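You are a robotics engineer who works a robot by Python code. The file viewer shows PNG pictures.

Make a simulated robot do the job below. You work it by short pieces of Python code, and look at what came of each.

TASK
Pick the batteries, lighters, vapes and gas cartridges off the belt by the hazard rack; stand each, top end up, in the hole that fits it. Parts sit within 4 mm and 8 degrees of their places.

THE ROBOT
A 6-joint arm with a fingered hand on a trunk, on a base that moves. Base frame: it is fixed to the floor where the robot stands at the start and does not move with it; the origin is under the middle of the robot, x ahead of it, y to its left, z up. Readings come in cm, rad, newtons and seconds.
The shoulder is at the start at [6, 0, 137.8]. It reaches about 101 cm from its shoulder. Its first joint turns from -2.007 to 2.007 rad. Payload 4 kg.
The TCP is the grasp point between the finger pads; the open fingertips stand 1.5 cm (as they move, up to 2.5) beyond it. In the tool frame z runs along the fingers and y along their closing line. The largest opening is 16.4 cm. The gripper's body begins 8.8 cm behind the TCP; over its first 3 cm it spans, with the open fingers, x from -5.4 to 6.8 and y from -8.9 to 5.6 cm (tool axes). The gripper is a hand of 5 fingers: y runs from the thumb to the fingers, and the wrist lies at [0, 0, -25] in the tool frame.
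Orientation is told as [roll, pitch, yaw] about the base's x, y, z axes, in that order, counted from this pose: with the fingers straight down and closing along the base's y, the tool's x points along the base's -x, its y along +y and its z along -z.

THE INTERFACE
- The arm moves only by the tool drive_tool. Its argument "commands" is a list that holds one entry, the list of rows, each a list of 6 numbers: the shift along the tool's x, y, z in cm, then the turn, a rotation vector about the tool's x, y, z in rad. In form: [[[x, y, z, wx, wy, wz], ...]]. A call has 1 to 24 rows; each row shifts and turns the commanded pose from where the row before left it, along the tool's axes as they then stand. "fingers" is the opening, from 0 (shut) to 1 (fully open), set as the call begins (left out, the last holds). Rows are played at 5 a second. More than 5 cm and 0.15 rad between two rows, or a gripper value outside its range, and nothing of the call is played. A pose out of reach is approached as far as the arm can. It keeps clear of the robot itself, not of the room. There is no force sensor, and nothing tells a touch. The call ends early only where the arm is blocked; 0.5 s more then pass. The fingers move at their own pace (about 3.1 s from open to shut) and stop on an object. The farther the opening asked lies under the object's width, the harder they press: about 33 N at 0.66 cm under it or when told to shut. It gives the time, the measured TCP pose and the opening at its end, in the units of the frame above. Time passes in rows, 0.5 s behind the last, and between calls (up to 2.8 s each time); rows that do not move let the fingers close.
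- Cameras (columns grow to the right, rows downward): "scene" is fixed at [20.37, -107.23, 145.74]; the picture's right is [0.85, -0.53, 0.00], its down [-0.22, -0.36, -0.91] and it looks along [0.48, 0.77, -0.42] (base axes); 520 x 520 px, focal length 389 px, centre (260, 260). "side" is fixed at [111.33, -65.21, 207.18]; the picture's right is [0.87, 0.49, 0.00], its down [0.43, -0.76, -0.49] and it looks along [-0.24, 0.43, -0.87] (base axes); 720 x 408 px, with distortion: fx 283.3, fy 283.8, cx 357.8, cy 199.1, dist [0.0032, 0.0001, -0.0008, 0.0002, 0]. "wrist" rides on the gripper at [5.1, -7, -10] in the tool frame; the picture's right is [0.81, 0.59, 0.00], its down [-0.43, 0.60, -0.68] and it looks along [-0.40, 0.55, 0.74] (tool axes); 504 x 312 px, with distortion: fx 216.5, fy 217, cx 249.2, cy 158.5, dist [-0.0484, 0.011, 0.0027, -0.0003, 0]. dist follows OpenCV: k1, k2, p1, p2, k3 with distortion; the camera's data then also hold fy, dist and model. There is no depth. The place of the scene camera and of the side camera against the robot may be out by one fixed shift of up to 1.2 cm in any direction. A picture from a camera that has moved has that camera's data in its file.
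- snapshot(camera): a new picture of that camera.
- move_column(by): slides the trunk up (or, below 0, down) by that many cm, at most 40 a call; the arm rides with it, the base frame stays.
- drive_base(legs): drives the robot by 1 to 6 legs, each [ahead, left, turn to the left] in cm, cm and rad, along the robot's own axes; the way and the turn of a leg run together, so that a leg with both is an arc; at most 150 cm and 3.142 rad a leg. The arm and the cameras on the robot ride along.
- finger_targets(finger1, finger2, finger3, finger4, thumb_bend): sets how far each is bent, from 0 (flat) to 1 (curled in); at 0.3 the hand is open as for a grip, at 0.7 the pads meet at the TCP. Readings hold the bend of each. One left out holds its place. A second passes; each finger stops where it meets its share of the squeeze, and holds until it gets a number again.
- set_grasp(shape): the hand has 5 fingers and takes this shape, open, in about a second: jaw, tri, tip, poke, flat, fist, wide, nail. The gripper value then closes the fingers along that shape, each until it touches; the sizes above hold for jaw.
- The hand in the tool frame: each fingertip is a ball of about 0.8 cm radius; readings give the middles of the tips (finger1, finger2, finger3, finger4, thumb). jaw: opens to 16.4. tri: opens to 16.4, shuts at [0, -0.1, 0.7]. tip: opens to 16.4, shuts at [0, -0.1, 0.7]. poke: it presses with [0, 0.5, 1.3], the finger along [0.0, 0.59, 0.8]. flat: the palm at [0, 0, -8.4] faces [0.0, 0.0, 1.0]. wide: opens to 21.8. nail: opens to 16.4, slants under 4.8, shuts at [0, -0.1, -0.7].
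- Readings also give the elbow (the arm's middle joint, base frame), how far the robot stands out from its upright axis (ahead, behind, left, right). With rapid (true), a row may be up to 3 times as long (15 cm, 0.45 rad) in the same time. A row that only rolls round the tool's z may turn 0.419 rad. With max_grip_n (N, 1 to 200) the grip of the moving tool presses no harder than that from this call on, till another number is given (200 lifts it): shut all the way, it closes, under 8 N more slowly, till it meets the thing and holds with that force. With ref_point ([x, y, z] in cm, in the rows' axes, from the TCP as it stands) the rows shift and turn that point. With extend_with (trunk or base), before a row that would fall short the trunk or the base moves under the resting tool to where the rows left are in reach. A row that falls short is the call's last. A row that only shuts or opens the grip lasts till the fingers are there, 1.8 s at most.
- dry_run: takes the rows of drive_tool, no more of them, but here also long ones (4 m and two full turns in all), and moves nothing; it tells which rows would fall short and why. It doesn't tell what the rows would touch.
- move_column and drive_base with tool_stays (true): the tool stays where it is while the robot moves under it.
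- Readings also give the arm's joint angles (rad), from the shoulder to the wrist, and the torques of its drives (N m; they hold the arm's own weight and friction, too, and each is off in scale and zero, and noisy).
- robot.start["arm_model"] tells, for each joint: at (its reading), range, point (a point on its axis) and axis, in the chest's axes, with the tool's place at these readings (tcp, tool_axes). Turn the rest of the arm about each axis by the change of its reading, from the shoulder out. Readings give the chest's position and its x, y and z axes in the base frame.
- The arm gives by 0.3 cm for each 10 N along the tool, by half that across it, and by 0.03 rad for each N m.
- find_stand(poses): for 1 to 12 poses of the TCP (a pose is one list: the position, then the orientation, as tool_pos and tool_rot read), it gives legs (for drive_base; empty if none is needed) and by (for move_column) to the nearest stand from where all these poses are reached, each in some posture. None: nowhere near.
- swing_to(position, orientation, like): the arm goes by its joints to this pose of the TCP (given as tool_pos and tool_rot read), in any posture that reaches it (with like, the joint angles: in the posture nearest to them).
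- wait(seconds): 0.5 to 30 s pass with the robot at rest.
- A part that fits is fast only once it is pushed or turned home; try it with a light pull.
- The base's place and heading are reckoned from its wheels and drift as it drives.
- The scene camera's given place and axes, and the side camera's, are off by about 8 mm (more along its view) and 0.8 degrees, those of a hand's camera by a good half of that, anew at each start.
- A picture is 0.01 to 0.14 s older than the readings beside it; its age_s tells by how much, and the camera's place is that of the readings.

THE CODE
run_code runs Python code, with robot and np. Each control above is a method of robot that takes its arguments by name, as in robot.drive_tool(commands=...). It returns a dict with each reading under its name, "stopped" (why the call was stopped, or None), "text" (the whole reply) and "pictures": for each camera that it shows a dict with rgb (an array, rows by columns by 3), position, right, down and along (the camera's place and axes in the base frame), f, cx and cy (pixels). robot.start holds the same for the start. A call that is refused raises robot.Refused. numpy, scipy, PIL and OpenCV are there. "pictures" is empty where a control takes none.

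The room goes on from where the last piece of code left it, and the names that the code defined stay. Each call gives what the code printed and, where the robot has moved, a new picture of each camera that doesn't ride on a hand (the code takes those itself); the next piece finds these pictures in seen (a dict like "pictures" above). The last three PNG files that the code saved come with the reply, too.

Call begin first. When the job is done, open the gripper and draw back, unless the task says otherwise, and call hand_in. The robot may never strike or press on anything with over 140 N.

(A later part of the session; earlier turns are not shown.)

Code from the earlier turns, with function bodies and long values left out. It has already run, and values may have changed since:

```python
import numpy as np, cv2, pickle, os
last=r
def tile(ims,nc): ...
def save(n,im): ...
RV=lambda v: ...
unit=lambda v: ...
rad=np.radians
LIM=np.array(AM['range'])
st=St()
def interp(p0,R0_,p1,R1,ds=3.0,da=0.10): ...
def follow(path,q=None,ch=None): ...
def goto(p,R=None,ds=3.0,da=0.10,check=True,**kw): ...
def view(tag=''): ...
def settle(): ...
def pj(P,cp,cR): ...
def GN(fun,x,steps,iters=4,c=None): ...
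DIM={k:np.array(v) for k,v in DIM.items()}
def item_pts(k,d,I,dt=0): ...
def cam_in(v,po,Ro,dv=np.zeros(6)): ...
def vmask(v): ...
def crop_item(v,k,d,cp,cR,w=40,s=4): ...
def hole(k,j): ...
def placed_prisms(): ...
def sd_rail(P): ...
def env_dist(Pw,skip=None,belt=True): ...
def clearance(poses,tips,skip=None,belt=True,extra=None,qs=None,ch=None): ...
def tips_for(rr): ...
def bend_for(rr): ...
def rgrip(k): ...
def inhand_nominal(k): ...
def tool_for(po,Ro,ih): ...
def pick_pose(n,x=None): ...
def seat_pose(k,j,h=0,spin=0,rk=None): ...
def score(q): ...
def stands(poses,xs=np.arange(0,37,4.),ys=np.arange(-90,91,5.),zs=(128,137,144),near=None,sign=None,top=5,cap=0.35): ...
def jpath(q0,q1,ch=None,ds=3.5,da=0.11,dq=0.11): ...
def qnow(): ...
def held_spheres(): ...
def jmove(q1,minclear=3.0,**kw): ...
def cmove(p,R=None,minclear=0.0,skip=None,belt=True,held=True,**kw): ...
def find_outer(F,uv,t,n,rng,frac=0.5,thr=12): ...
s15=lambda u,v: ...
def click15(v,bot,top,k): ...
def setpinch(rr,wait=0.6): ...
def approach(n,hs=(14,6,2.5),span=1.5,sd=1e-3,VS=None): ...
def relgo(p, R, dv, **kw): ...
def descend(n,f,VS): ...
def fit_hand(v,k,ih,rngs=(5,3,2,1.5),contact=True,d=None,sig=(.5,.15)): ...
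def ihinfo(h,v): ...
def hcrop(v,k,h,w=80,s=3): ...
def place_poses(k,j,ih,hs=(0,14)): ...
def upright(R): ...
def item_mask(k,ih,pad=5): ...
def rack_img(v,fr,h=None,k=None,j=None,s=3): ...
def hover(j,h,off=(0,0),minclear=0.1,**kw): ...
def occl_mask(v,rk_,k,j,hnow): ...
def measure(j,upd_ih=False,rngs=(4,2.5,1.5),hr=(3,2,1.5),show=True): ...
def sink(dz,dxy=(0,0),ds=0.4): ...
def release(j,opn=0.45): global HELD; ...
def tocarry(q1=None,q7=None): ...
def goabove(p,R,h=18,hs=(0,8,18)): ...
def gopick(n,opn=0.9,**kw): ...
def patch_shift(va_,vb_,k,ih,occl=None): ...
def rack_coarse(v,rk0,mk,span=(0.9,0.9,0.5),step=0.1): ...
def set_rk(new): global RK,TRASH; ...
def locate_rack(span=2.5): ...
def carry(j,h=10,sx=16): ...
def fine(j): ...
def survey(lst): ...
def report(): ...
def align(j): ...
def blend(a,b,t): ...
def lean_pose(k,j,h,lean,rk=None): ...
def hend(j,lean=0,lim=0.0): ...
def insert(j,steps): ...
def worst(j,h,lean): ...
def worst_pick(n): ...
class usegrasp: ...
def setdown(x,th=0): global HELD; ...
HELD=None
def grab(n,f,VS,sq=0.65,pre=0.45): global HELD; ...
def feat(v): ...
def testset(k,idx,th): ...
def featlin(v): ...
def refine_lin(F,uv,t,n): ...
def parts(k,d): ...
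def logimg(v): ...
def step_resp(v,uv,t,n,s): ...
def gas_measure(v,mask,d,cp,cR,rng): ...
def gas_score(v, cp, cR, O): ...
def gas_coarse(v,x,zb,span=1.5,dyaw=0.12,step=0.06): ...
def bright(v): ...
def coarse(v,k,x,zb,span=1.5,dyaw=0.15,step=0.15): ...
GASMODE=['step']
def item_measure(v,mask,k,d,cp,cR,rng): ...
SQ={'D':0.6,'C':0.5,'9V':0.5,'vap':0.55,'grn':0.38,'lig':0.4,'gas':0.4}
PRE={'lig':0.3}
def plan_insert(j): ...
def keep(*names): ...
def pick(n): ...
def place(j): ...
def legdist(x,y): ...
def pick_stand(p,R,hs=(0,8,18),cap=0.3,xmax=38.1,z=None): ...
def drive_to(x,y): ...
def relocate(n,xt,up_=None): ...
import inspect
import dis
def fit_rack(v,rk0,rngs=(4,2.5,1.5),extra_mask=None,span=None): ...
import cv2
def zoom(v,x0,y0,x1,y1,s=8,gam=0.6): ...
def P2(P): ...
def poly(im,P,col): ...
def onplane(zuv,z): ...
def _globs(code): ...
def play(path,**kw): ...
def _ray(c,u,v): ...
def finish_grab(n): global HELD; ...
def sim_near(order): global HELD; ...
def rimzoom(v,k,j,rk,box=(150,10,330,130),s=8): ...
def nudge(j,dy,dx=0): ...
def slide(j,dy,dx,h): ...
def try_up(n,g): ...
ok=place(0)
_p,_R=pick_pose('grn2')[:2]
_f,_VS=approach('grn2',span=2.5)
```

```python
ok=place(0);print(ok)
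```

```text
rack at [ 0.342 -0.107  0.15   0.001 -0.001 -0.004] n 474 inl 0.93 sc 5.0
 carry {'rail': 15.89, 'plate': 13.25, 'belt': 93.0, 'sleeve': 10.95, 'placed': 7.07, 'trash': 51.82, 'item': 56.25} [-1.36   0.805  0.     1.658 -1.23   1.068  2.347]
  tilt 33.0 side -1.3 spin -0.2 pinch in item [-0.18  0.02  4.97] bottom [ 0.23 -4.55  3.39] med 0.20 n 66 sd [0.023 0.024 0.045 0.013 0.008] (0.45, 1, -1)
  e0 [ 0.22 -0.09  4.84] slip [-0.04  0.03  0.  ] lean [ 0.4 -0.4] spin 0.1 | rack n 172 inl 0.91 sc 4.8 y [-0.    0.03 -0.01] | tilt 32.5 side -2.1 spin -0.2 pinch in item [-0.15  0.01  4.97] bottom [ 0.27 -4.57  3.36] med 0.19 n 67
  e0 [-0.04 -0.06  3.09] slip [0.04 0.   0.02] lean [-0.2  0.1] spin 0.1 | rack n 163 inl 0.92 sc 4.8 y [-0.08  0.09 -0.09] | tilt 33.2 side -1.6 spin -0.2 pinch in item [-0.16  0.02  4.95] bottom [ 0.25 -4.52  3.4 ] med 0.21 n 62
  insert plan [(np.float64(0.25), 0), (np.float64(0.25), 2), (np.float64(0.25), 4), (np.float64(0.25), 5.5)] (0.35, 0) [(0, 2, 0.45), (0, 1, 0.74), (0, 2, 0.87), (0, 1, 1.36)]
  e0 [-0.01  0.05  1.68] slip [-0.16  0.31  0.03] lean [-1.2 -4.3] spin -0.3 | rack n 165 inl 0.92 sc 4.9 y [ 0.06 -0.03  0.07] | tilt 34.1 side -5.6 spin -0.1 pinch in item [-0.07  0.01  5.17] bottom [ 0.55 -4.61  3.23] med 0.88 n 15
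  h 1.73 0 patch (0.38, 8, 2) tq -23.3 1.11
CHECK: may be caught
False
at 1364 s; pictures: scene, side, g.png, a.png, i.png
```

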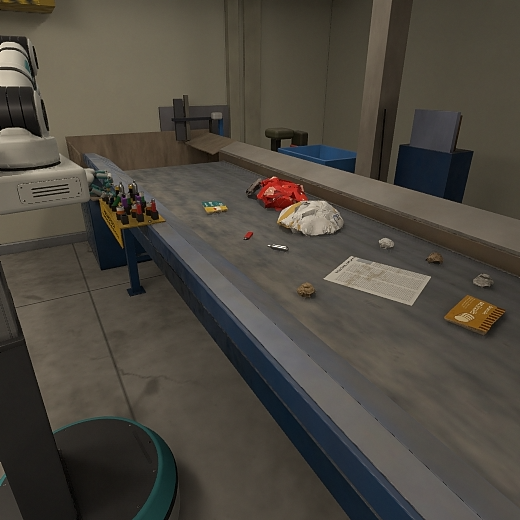

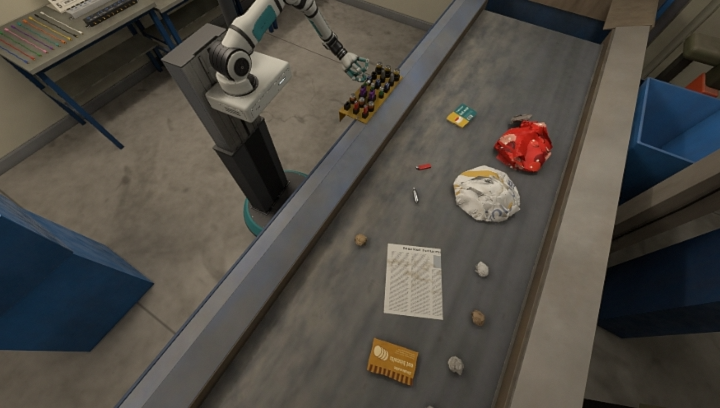

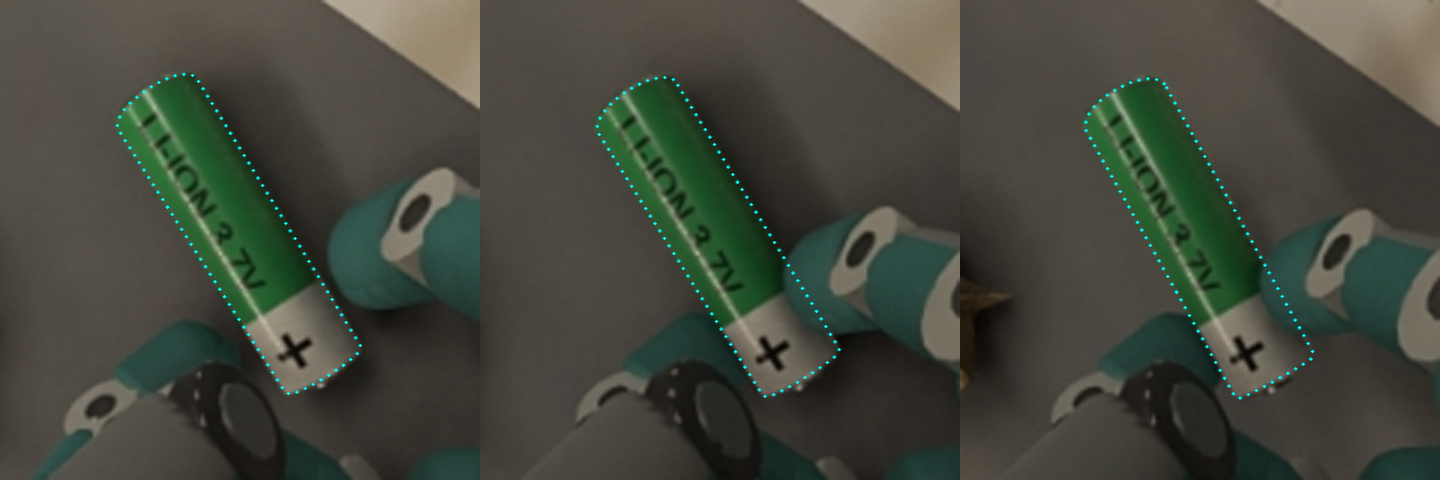

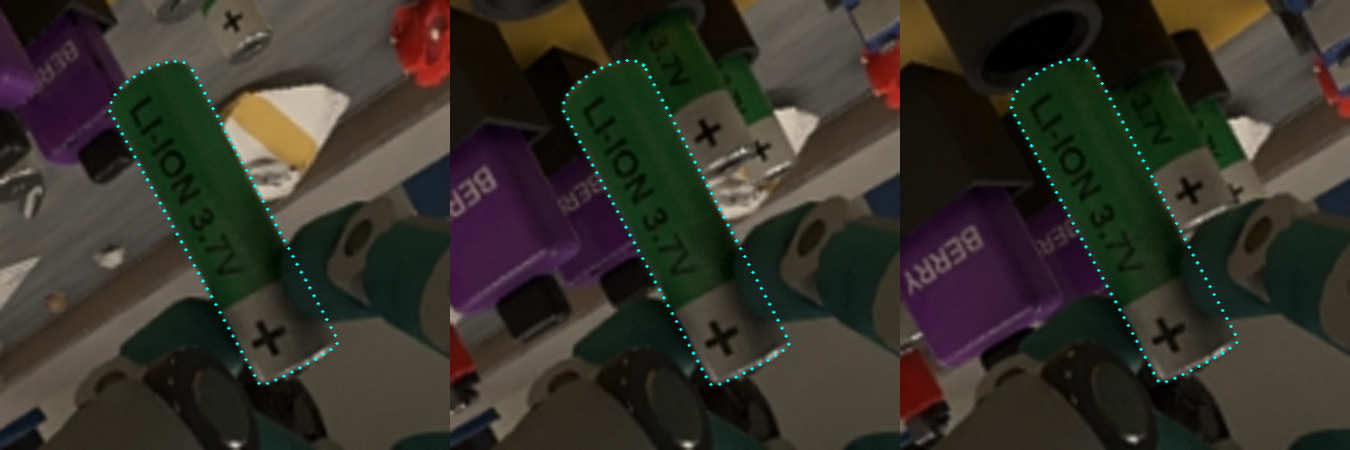

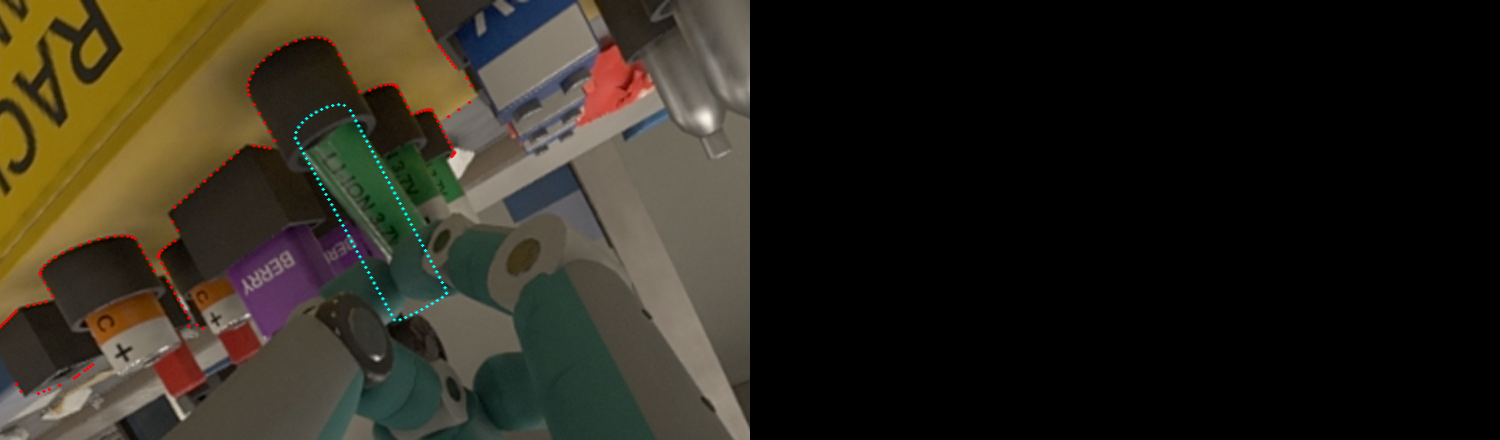

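```python
print(last['text'])
v=view('place');print(st.tips)
save('z.png',zoom(v,150,0,350,190,6,0.5))
_s=robot.snapshot(camera='side');_c=robot.snapshot(camera='scene')
_a=_s['pictures']['side']['rgb'][45:135,325:415];_b=_c['pictures']['scene']['rgb'][155:245,80:170]
save('z2.png',np.hstack([cv2.resize(x,None,fx=8,fy=8,interpolation=cv2.INTER_CUBIC) for x in (_a,_b)]))
```

```text
t: 1363.7
tool_pos: [54.1, 51.62, 104.08]
tool_rot: [0.996, -0.023, -1.702]
gripper_width: 3.82
shape: fingers
bend: [0.71, 0.75, 0.76, 0.71, 1.0]
fingertips: [[0.79, -0.32, 0.3], [1.58, 2.19, -3.14], [-1.54, 2.08, -3.24], [-0.83, -0.41, 0.38], [0.02, 2.78, -3.98]]
joint angles: [-1.365, 1.087, 0.0, 1.524, -1.307, 1.051, 2.498]
joint torques: [0.45, -23.3, 0.69, -6.64, -0.47, 1.11, 0.19]
elbow: [28.18, 30.9, 150.77]
trunk travel left (down, up): [-90.6, 8.4]
robot x, y, heading: [14.75, -0.95, -0.007]
stands out: [40.2, 35.2, 62.3, 30.8]
chest position: [15.22, -0.77, 137.87]
chest axes: [[1.0, -0.0085, -0.0002], [0.0085, 1.0, -0.0033], [0.0003, 0.0033, 1.0]]
[[ 0.79 -0.32  0.3 ]
 [ 1.58  2.19 -3.14]
 [-1.54  2.08 -3.24]
 [-0.83 -0.41  0.38]
 [ 0.02  2.78 -3.98]]
at 1364 s; pictures: z.png, z2.png
```

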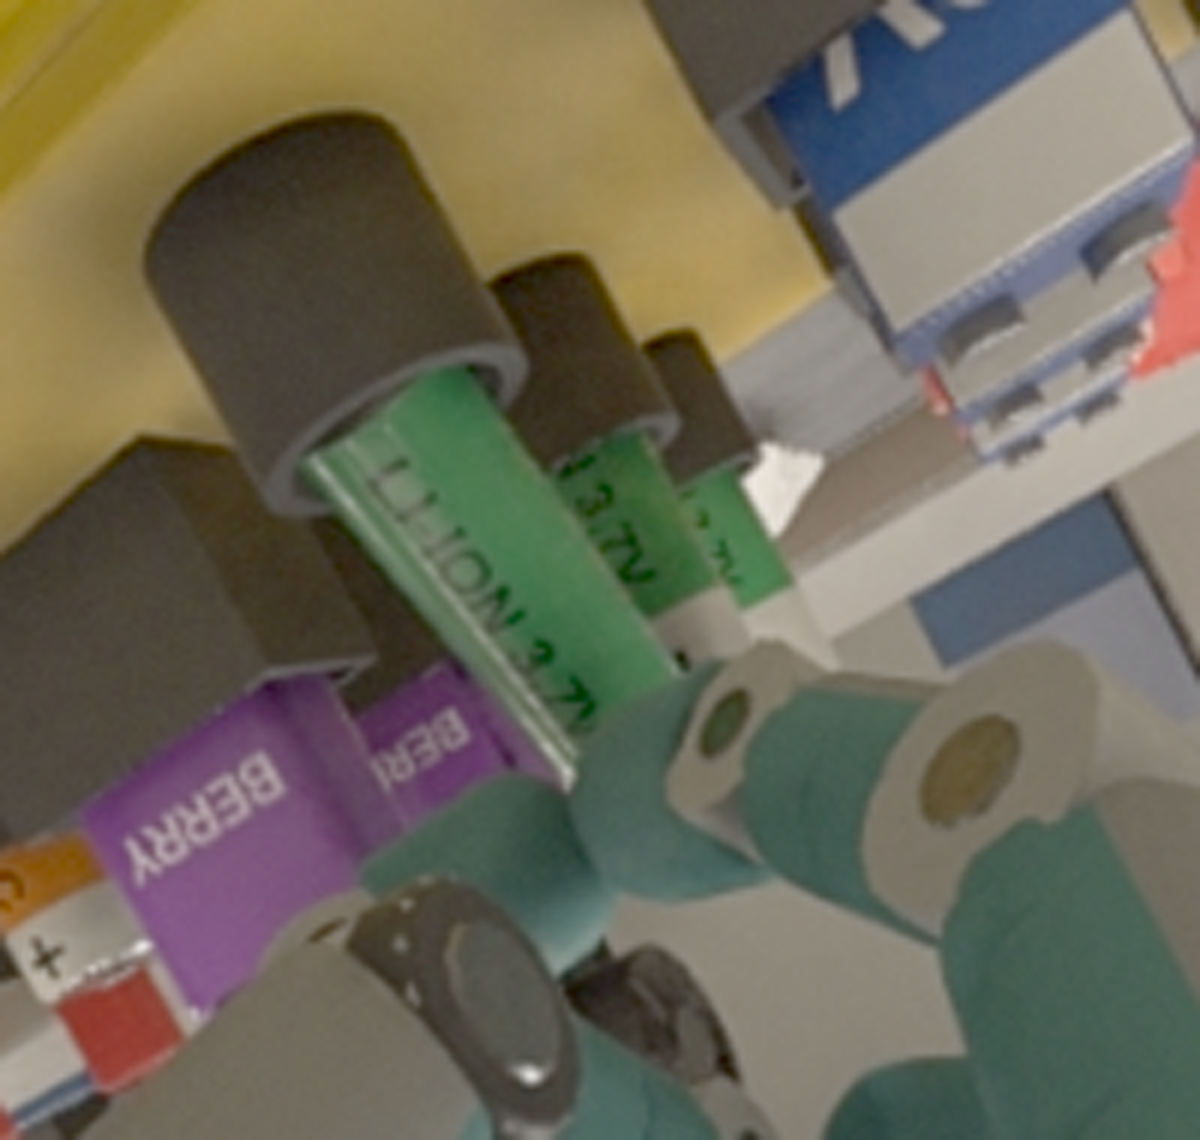

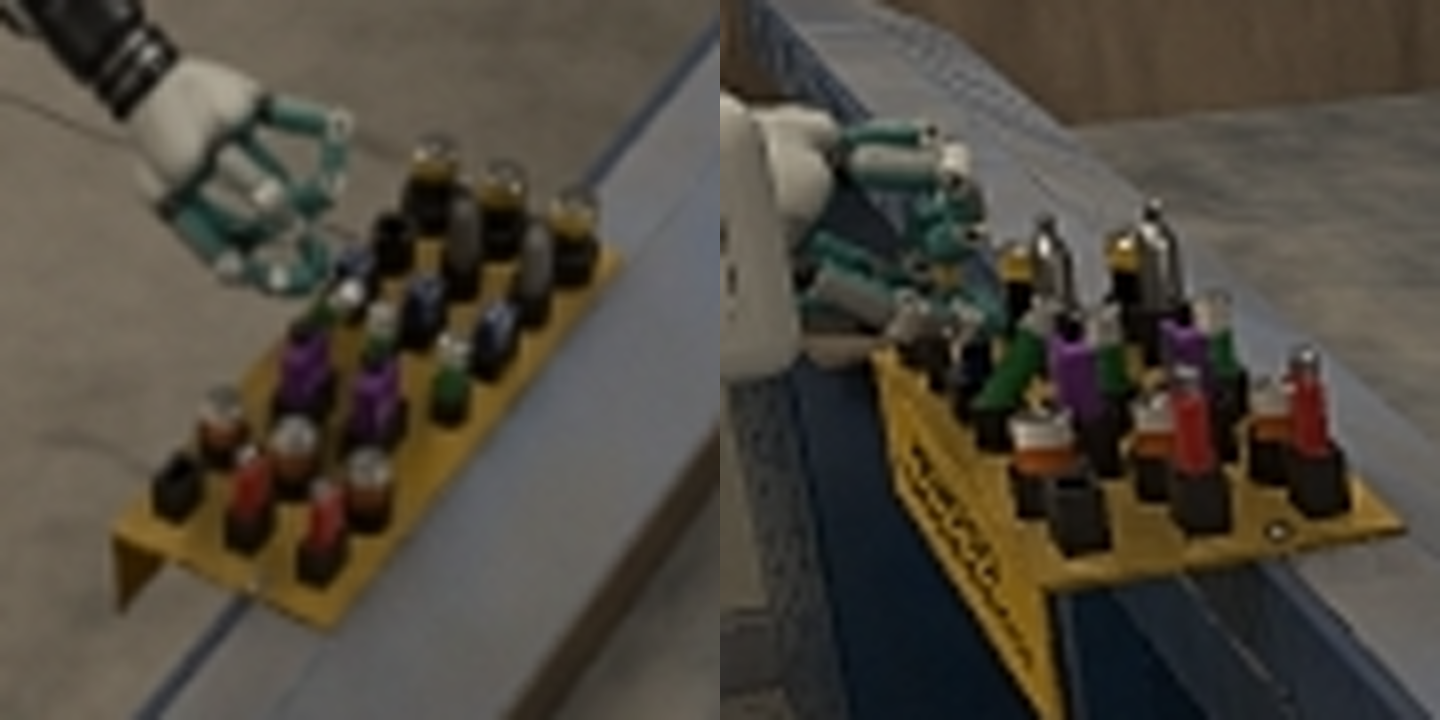

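```python
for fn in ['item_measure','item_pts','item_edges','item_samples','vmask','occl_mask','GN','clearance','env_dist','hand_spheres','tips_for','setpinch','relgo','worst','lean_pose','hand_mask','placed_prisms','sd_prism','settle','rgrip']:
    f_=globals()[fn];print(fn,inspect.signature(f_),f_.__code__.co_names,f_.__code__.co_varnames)
def brief(code,ind=''):
    out=[];ln=None
    for i in dis.get_instructions(code):
        if i.opname in('RESUME','PUSH_NULL','COPY_FREE_VARS','MAKE_CELL','NOP','POP_TOP'):continue
        l=i.positions.lineno
        if l!=ln: out.append('\n'+ind+str(l)+':');ln=l
        nm=i.opname.replace('LOAD_','').replace('FAST','F').replace('CONST','C').replace('GLOBAL','G').replace('BINARY_','B').replace('STORE_','>')
        out.append(' %s%s'%(nm if not i.opname.startswith('LOAD') else '',('('+i.argrepr+')' if not i.opname.startswith('LOAD') else i.argrepr) if i.argrepr and 'code object' not in i.argrepr else (str(i.arg) if i.opname=='CALL' else '')))
    print(''.join(out).replace(' + NULL','').replace('|self',''))
    for c in code.co_consts:
        if hasattr(c,'co_names'): brief(c,ind+'   ')
brief(fit_hand.__code__)
```

```text
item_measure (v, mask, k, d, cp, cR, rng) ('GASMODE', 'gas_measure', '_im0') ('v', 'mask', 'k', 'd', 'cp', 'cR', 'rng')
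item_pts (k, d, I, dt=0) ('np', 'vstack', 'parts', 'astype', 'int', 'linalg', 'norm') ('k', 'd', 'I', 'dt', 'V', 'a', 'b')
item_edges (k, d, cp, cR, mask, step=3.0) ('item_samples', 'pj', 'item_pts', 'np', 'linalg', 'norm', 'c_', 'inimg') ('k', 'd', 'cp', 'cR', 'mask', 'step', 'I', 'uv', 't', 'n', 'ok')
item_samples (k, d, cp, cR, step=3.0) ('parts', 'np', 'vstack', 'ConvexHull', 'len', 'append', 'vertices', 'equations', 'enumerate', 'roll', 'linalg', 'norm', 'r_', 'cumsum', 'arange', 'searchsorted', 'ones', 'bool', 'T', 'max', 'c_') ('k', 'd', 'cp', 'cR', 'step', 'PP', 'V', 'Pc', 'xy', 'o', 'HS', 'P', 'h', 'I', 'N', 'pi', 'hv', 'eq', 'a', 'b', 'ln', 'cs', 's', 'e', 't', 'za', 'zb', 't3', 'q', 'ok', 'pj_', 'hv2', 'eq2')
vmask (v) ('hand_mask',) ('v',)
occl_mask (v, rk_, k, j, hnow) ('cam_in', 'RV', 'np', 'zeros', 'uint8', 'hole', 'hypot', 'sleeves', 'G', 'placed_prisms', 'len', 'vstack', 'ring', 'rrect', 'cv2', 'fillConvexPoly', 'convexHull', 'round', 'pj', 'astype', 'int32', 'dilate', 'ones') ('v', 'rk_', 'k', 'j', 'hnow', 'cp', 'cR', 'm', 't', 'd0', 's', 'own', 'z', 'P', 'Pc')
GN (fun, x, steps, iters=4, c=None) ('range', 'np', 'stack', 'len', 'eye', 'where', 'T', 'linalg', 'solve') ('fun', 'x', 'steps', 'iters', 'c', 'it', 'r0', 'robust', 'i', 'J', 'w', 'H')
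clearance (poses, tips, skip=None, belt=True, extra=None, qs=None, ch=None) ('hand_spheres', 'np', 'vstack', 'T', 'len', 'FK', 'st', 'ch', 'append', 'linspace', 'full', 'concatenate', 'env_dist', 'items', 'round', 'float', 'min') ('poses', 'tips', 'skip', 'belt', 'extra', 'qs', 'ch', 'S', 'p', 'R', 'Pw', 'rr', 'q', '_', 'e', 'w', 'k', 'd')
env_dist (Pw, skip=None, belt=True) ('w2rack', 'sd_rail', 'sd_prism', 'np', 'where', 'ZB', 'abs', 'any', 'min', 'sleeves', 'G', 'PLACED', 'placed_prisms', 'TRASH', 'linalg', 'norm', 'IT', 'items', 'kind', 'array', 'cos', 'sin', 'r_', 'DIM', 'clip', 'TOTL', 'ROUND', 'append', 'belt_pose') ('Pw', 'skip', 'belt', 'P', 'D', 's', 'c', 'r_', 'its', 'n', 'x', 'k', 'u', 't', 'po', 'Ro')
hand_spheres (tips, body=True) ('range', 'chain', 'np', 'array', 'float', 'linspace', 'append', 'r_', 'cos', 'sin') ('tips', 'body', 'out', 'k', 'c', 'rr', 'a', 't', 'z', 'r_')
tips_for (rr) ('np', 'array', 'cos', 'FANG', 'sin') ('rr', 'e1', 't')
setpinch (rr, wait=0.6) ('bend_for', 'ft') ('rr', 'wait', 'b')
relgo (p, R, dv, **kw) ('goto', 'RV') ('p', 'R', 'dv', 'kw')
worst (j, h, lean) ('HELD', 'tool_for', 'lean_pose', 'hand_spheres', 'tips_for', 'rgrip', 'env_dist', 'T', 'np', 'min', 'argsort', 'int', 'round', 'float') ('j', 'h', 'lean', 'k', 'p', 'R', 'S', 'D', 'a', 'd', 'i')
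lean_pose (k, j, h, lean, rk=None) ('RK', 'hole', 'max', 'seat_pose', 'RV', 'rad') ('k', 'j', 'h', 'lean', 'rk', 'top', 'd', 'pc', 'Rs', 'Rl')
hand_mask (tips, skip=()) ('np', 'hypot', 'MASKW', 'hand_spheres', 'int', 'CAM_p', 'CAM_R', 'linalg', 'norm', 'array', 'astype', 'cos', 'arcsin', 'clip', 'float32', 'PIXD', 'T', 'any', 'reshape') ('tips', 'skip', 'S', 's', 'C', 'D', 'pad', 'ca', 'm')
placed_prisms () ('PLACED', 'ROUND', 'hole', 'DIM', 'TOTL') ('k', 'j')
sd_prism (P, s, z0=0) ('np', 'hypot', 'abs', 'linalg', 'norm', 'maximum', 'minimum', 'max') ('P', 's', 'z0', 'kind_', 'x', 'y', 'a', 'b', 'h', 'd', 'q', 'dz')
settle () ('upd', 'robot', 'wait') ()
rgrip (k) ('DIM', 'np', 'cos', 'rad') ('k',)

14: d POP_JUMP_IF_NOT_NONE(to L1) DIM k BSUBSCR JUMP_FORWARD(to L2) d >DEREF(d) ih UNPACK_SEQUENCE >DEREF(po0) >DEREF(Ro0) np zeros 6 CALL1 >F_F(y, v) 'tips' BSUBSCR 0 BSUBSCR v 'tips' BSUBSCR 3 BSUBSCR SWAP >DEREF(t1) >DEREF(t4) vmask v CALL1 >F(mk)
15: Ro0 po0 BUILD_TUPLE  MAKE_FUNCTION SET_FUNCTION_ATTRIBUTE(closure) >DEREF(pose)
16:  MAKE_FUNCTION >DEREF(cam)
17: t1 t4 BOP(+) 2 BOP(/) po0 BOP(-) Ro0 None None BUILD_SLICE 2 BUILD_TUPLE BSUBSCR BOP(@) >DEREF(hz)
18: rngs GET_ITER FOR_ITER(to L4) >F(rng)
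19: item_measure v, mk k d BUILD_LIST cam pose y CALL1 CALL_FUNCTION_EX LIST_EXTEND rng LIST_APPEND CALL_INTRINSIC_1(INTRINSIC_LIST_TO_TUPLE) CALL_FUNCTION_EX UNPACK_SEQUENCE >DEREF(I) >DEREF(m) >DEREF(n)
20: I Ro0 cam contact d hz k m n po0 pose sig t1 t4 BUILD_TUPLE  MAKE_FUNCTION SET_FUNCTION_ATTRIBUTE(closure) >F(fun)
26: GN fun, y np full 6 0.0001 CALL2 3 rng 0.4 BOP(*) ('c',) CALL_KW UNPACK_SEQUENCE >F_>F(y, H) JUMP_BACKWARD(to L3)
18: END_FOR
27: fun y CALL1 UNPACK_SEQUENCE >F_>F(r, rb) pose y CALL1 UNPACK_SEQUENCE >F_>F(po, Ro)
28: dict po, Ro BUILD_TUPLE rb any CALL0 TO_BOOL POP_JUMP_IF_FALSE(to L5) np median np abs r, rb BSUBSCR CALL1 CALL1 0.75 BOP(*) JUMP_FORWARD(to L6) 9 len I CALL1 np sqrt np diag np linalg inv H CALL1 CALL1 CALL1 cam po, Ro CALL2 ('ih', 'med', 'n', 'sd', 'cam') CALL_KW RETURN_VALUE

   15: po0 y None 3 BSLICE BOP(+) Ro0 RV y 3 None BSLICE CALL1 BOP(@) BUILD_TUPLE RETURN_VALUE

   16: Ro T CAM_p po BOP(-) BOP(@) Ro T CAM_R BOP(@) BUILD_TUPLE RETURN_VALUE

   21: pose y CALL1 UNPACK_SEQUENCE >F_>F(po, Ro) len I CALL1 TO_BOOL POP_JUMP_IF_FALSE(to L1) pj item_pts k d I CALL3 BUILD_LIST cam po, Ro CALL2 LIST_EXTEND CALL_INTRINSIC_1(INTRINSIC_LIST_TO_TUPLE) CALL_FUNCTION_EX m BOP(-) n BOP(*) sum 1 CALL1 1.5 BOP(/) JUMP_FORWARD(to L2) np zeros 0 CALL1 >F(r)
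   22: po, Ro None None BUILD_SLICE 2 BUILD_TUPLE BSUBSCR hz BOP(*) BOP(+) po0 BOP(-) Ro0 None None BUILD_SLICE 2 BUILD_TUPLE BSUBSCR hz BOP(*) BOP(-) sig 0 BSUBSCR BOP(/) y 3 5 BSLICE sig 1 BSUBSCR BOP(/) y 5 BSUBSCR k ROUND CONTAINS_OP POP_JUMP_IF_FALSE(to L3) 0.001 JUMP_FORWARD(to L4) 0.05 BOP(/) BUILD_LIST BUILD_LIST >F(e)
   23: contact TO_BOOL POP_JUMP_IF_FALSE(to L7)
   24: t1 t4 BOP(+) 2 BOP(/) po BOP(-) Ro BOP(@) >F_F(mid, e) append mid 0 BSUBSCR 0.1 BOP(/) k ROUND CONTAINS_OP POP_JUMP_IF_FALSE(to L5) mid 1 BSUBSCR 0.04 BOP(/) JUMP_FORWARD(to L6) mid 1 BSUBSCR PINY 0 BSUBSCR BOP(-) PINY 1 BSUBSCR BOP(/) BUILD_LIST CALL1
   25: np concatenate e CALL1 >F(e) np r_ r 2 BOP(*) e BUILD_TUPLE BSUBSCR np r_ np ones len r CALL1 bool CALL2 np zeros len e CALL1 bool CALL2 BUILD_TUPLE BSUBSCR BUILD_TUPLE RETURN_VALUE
at 1364 s; pictures: none, as the robot has not moved
```

```python
H_old=HELD;HELD=None
print(clearance([(st.p,st.R)],tips_for(rgrip('grn')+0.7)))
v_a=view('place')
setpinch(rgrip('grn')+0.6,wait=0.5)
v_b=view('place')
save('z.png',np.hstack([zoom(x,160,0,340,190,4,0.5) for x in (v_a,v_b)]))
```

```text
{'rail': 9.77, 'plate': 5.11, 'belt': 93.0, 'sleeve': 2.91, 'placed': 0.87, 'trash': 49.16, 'item': 53.4}
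at 1365 s; pictures: scene, side, z.png
```

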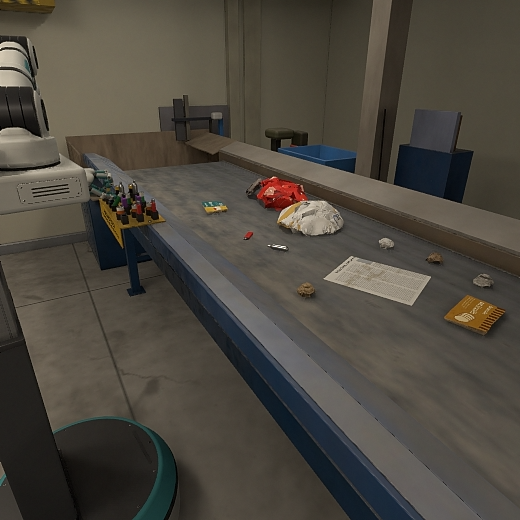

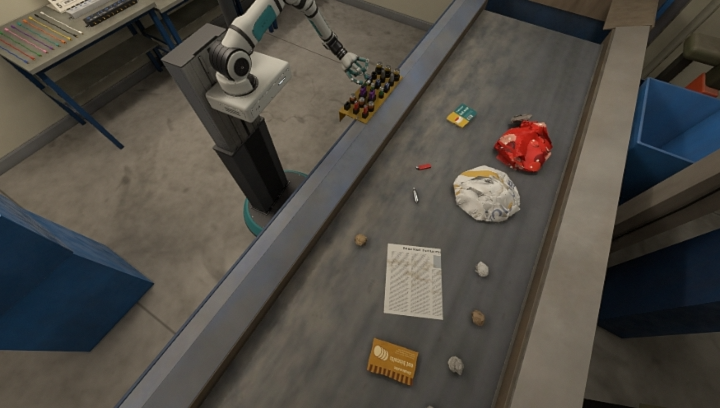

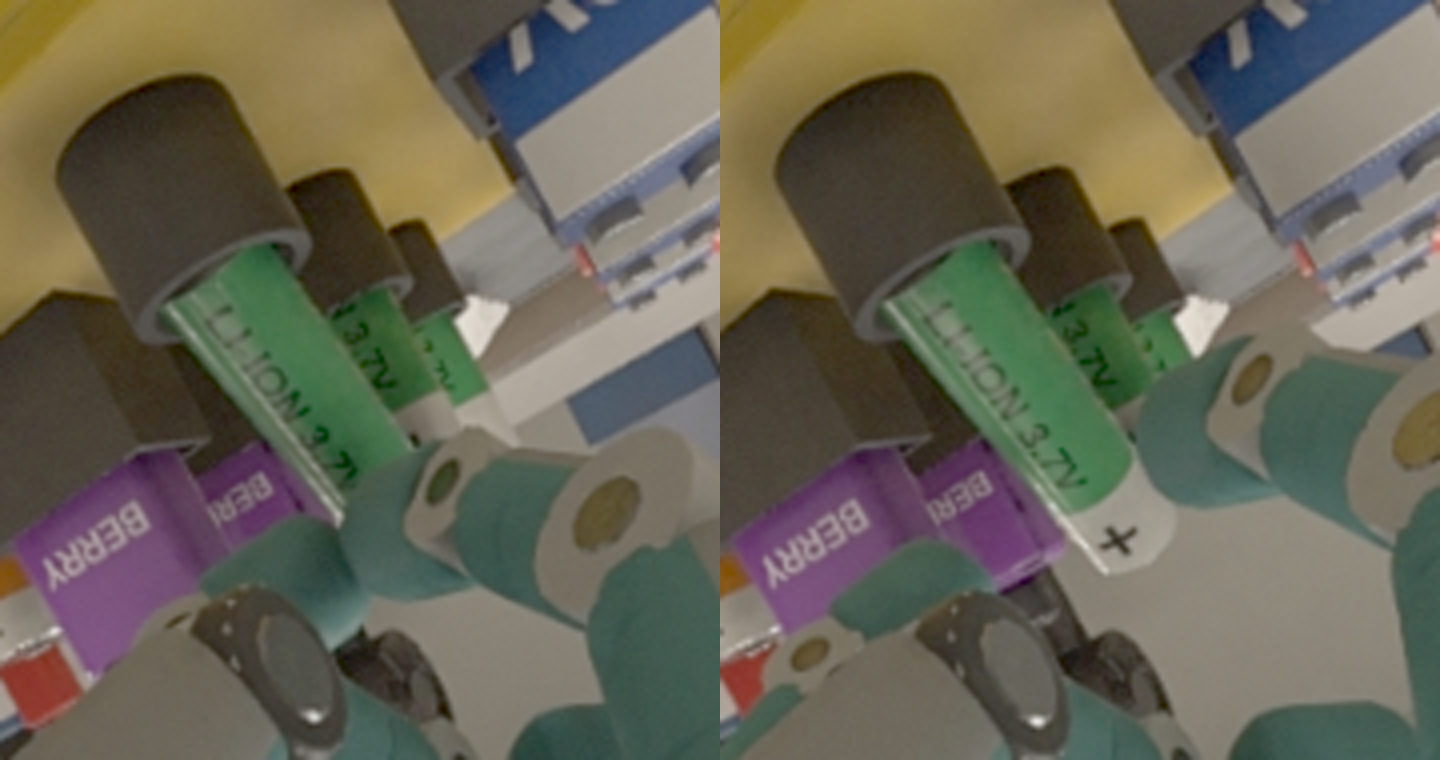

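```python
def lean_item(y):
    u=unit(np.array([y[2],y[3],1.]));ex=unit(np.array([1.,0,0])-u*u[0]);Ro=np.c_[ex,np.cross(u,ex),u]
    return np.array([y[0],y[1],2.4])-u*y[4],Ro
def prep(v,rk0):
    fr=fit_rack(v,rk0);ps,Rs=seat_pose('grn',0,0,rk=fr['rk'])
    print('rack',fr['n'],round(fr['inl'],2),np.round(fr['y'][:3],2))
    return dict(v=v,fr=fr,cam=cam_in(v,ps,Rs),mask=vmask(v)|occl_mask(v,fr['rk'],'grn',0,2.0),seat=(ps,Rs))
def fit_lean(VV,y,rngs=(6,4,2.5,1.5)):
    y=np.array(y,float);y0=y.copy();d=DIM['grn']
    def cam(w,y):
        po,Ro=lean_item(y);return Ro.T@(w['cam'][0]-po),Ro.T@w['cam'][1]
    for rng in rngs:
        M=[item_measure(w['v'],w['mask'],'grn',d,*cam(w,y),rng) for w in VV]
        def fun(y):
            r=np.concatenate([((pj(item_pts('grn',d,I),*cam(w,y))-m)*n).sum(1) for w,(I,m,n) in zip(VV,M) if len(I)])
            e=(y-y0)/[.3,.3,.2,.2,.4]
            return np.r_[r*1.3,e],np.r_[np.ones(len(r),bool),np.zeros(5,bool)]
        y,Hh=GN(fun,y,np.full(5,1e-4),3,c=rng*0.4)
    r,rb=fun(y);print('y',np.round(y,3),'tilt',np.degrees(np.arctan(np.hypot(y[2],y[3]))).round(1),'med',np.median(abs(r[rb])).round(2),[len(m[0]) for m in M],'sd',np.sqrt(np.diag(np.linalg.inv(Hh))).round(3))
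    save('c.png',tile([crop_item(bright(w['v']),'grn',d,*cam(w,y),80,3) for w in VV],3))
    return y
VV=[prep(v_b,H_old['rk'])]
yl=fit_lean(VV,[0,-0.05,0,-0.5,0.3])
goto(st.p+np.array([-2.5,0,2.5]),ds=1.0);settle()
VV.append(prep(view('place'),H_old['rk']))
yl=fit_lean(VV,yl)
```

```text
rack 162 0.94 [ 0.04  0.02 -0.02]
y [-0.03  -0.075 -0.007 -0.562  0.301] tilt 29.4 med 0.16 [36] sd [0.07  0.201 0.041 0.108 0.4  ]
rack 183 0.88 [-0.02 -0.   -0.  ]
y [ 0.034  0.039 -0.066 -0.697  0.517] tilt 35.0 med 0.25 [42, 40] sd [0.05  0.164 0.02  0.06  0.139]
at 1367 s; pictures: scene, side, c.png
```

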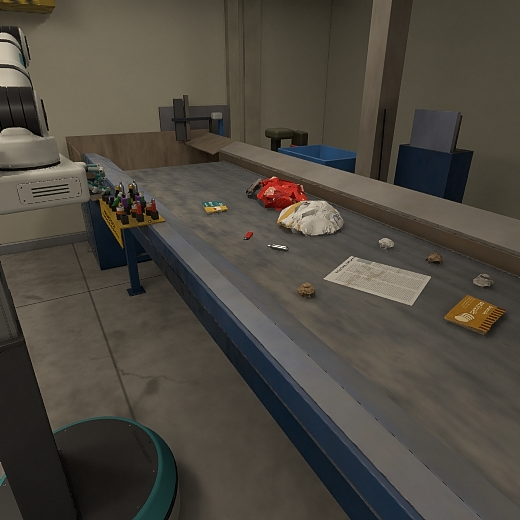

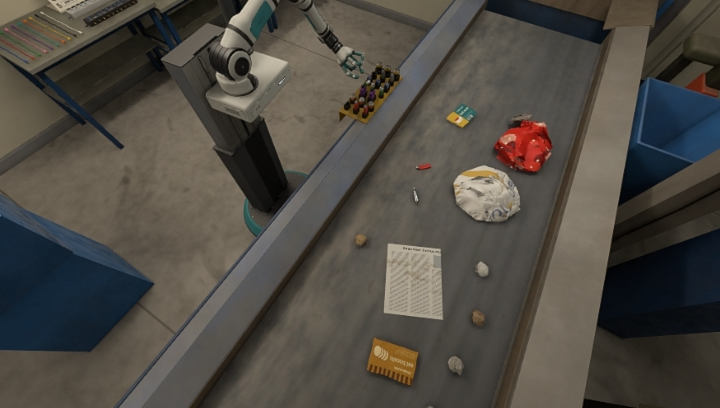

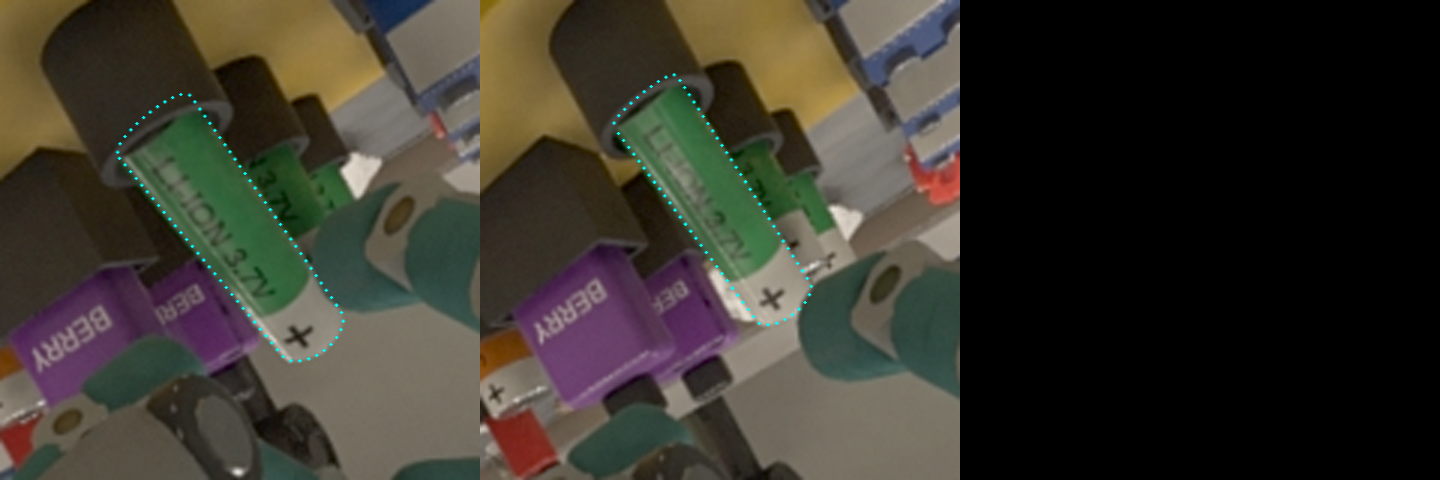

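```python
_ps,_Rs=VV[-1]['seat']
_p0,_R0=st.p.copy(),st.R.copy()
def orbit(a,dz,pitch=0):
    Q=RV(np.array([0,0,1.])*rad(a))@RV(-_Rs[:,0]*0+_Rs[:,0]*rad(pitch));c=_ps+[0,0,5]
    return c+Q@(_p0-c)+[0,0,dz],Q@_R0
cmove(st.p+[0,0,3],minclear=1.0);
for _a,_dz,_pi in [(55,3,0),(25,3,22)]:
    _p,_R=orbit(_a,_dz,_pi);print(_p,clearance([(_p,_R)],st.tips))
    cmove(_p,_R,minclear=1.5);settle()
    VV.append(prep(view('place'),H_old['rk']))
    yl=fit_lean(VV,yl)
save('c.png',tile([crop_item(bright(w['v']),'grn',DIM['grn'],lean_item(yl)[1].T@(w['cam'][0]-lean_item(yl)[0]),lean_item(yl)[1].T@w['cam'][1],60,5) for w in VV],2))
```

```text
[ 52.708  49.26  109.75 ] {'rail': 13.43, 'plate': 10.76, 'belt': 93.0, 'sleeve': 8.02, 'placed': 3.58, 'trash': 53.45, 'item': 53.44}
Traceback (most recent call last):
  File "code140", line 9, in <module>
    cmove(_p,_R,minclear=1.5);settle()
    ~~~~~^^^^^^^^^^^^^^^^^^^^
RuntimeError: path infeasible m=-0.02 jump=0.18
at 1368 s; pictures: scene, side
```

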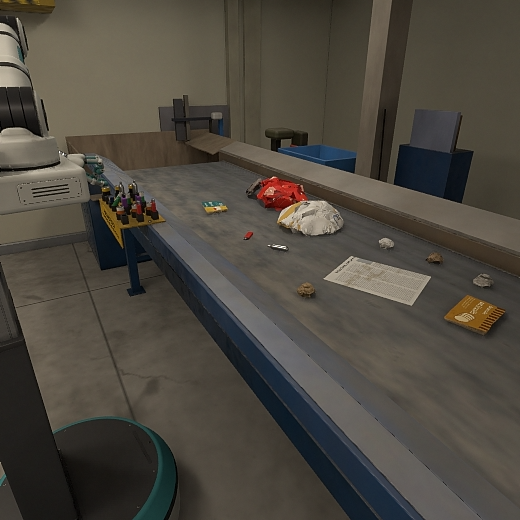

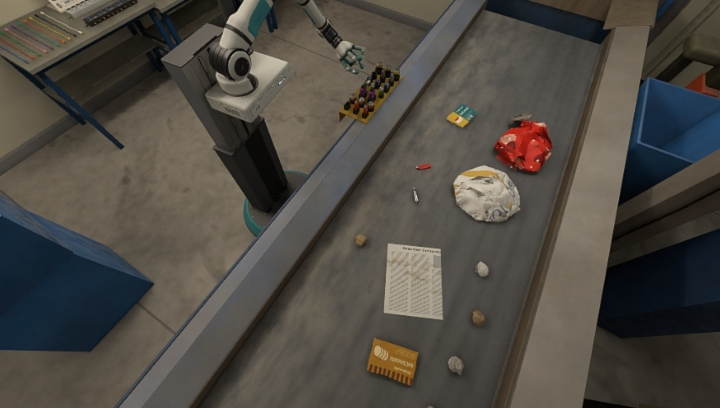

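```python
def feas(p,R,p0=None,R0_=None):
    r=follow(interp(st.p if p0 is None else p0,st.R if R0_ is None else R0_,p,R))
    return r
print(LIM)
for _a in (-45,-35,-25,0,25,35,45,55):
    for _pi in (-25,0,25):
        _p,_R=orbit(_a,3,_pi);r_=feas(_p,_R)
        print(_a,_pi,'toolz',np.round(_R[:,2],2),np.round(r_[1],2),np.round(r_[0][-1],2) if r_[0] is not None else None,min(clearance([(_p,_R)],st.tips).values()))
```

```text
[[-1.955  1.955]
 [-0.314  2.705]
 [ 0.     0.   ]
 [ 0.035  2.566]
 [-2.862  2.862]
 [-1.414  1.414]
 [-3.002  3.002]]
-45 -25 toolz [ 0.59 -0.79 -0.14] -9 None 4.18
-45 0 toolz [ 0.5  -0.67 -0.54] -0.42 [-1.32  1.51  0.    0.48 -0.75  1.83  2.29] 6.29
-45 25 toolz [ 0.31 -0.43 -0.85] 0.09 [-1.2   1.07  0.    1.1  -0.48  1.32  2.3 ] 6.44
-35 -25 toolz [ 0.72 -0.68 -0.14] -9 None 4.49
-35 0 toolz [ 0.61 -0.58 -0.54] -0.2 [-1.35  1.31  0.    0.87 -0.81  1.61  2.33] 6.31
-35 25 toolz [ 0.38 -0.37 -0.85] 0.2 [-1.22  1.01  0.    1.23 -0.55  1.21  2.22] 6.14
-25 -25 toolz [ 0.83 -0.54 -0.14] -0.41 [-1.46  1.57  0.    0.7  -1.16  1.82  2.33] 4.86
-25 0 toolz [ 0.7  -0.46 -0.54] -0.03 [-1.38  1.19  0.    1.12 -0.9   1.44  2.35] 6.4
-25 25 toolz [ 0.44 -0.3  -0.85] 0.32 [-1.23  0.95  0.    1.34 -0.62  1.09  2.14] 5.83
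0 -25 toolz [ 0.98 -0.14 -0.14] -0.07 [-1.51  1.24  0.    1.43 -1.44  1.48  2.65] 6.0
0 0 toolz [ 0.83 -0.12 -0.54] 0.33 [-1.41  0.96  0.    1.6  -1.25  1.09  2.45] 5.72
0 25 toolz [ 0.53 -0.09 -0.85] 0.4 [-1.23  0.81  0.    1.61 -0.82  0.79  1.95] 5.12
25 -25 toolz [ 0.95  0.29 -0.14] 0.04 [-1.46  1.1   0.    1.87 -1.95  1.37  2.97] 4.59
25 0 toolz [ 0.81  0.24 -0.54] 0.32 [-1.35  0.81  0.    1.96 -1.82  0.85  2.68] 4.62
25 25 toolz [ 0.51  0.14 -0.85] 0.42 [-1.18  0.7   0.    1.82 -1.08  0.49  1.8 ] 4.62
35 -25 toolz [ 0.88  0.45 -0.14] -0.07 [-1.4   1.07  0.    2.   -2.21  1.39  3.07] 3.76
35 0 toolz [ 0.75  0.38 -0.54] 0.2 [-1.29  0.77  0.    2.07 -2.12  0.81  2.81] 4.22
35 25 toolz [ 0.48  0.23 -0.85] 0.42 [-1.15  0.67  0.    1.88 -1.2   0.37  1.75] 4.52
45 -25 toolz [ 0.79  0.59 -0.14] -0.13 [-1.3   1.06  0.    2.1  -2.49  1.45  3.14] 2.8
45 0 toolz [ 0.67  0.5  -0.54] 0.08 [-1.22  0.74  0.    2.15 -2.45  0.79  2.92] 3.88
45 25 toolz [ 0.43  0.31 -0.85] 0.42 [-1.11  0.65  0.    1.92 -1.34  0.25  1.7 ] 4.48
55 -25 toolz [ 0.68  0.72 -0.14] -0.16 [-1.17  1.05  0.    2.16 -2.8   1.5   3.15] 1.96
55 0 toolz [ 0.58  0.61 -0.54] -0.02 [-1.12  0.72  0.    2.2  -2.78  0.79  3.02] 3.58
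55 25 toolz [ 0.37  0.38 -0.85] 0.41 [-1.06  0.64  0.    1.95 -1.51  0.14  1.69] 4.52
at 1368 s; pictures: none, as the robot has not moved
```

```python
for _a,_dz,_pi in [(45,2,8),(-35,2,22),(0,1,28)]:
    _p,_R=orbit(_a,_dz,_pi)
    cmove(_p,_R,minclear=1.5);settle()
    VV.append(prep(view('place'),H_old['rk']))
    yl=fit_lean(VV,yl)
save('c.png',tile([crop_item(bright(w['v']),'grn',DIM['grn'],lean_item(yl)[1].T@(w['cam'][0]-lean_item(yl)[0]),lean_item(yl)[1].T@w['cam'][1],62,4) for w in VV],3))
```

```text
rack 210 0.99 [-0.02  0.   -0.01]
y [ 0.005 -0.076 -0.075 -0.715  0.472] tilt 35.7 med 0.41 [43, 38, 51] sd [0.017 0.055 0.006 0.019 0.047]
rack 180 0.99 [-0.03 -0.07 -0.  ]
y [ 0.003 -0.03  -0.074 -0.723  0.466] tilt 36.0 med 0.32 [43, 38, 51, 48] sd [0.017 0.043 0.006 0.015 0.039]
rack 253 0.98 [-0.12 -0.03  0.06]
y [ 0.004 -0.015 -0.074 -0.728  0.446] tilt 36.2 med 0.31 [43, 39, 51, 48, 44] sd [0.015 0.04  0.006 0.014 0.034]
at 1376 s; pictures: scene, side, c.png
```

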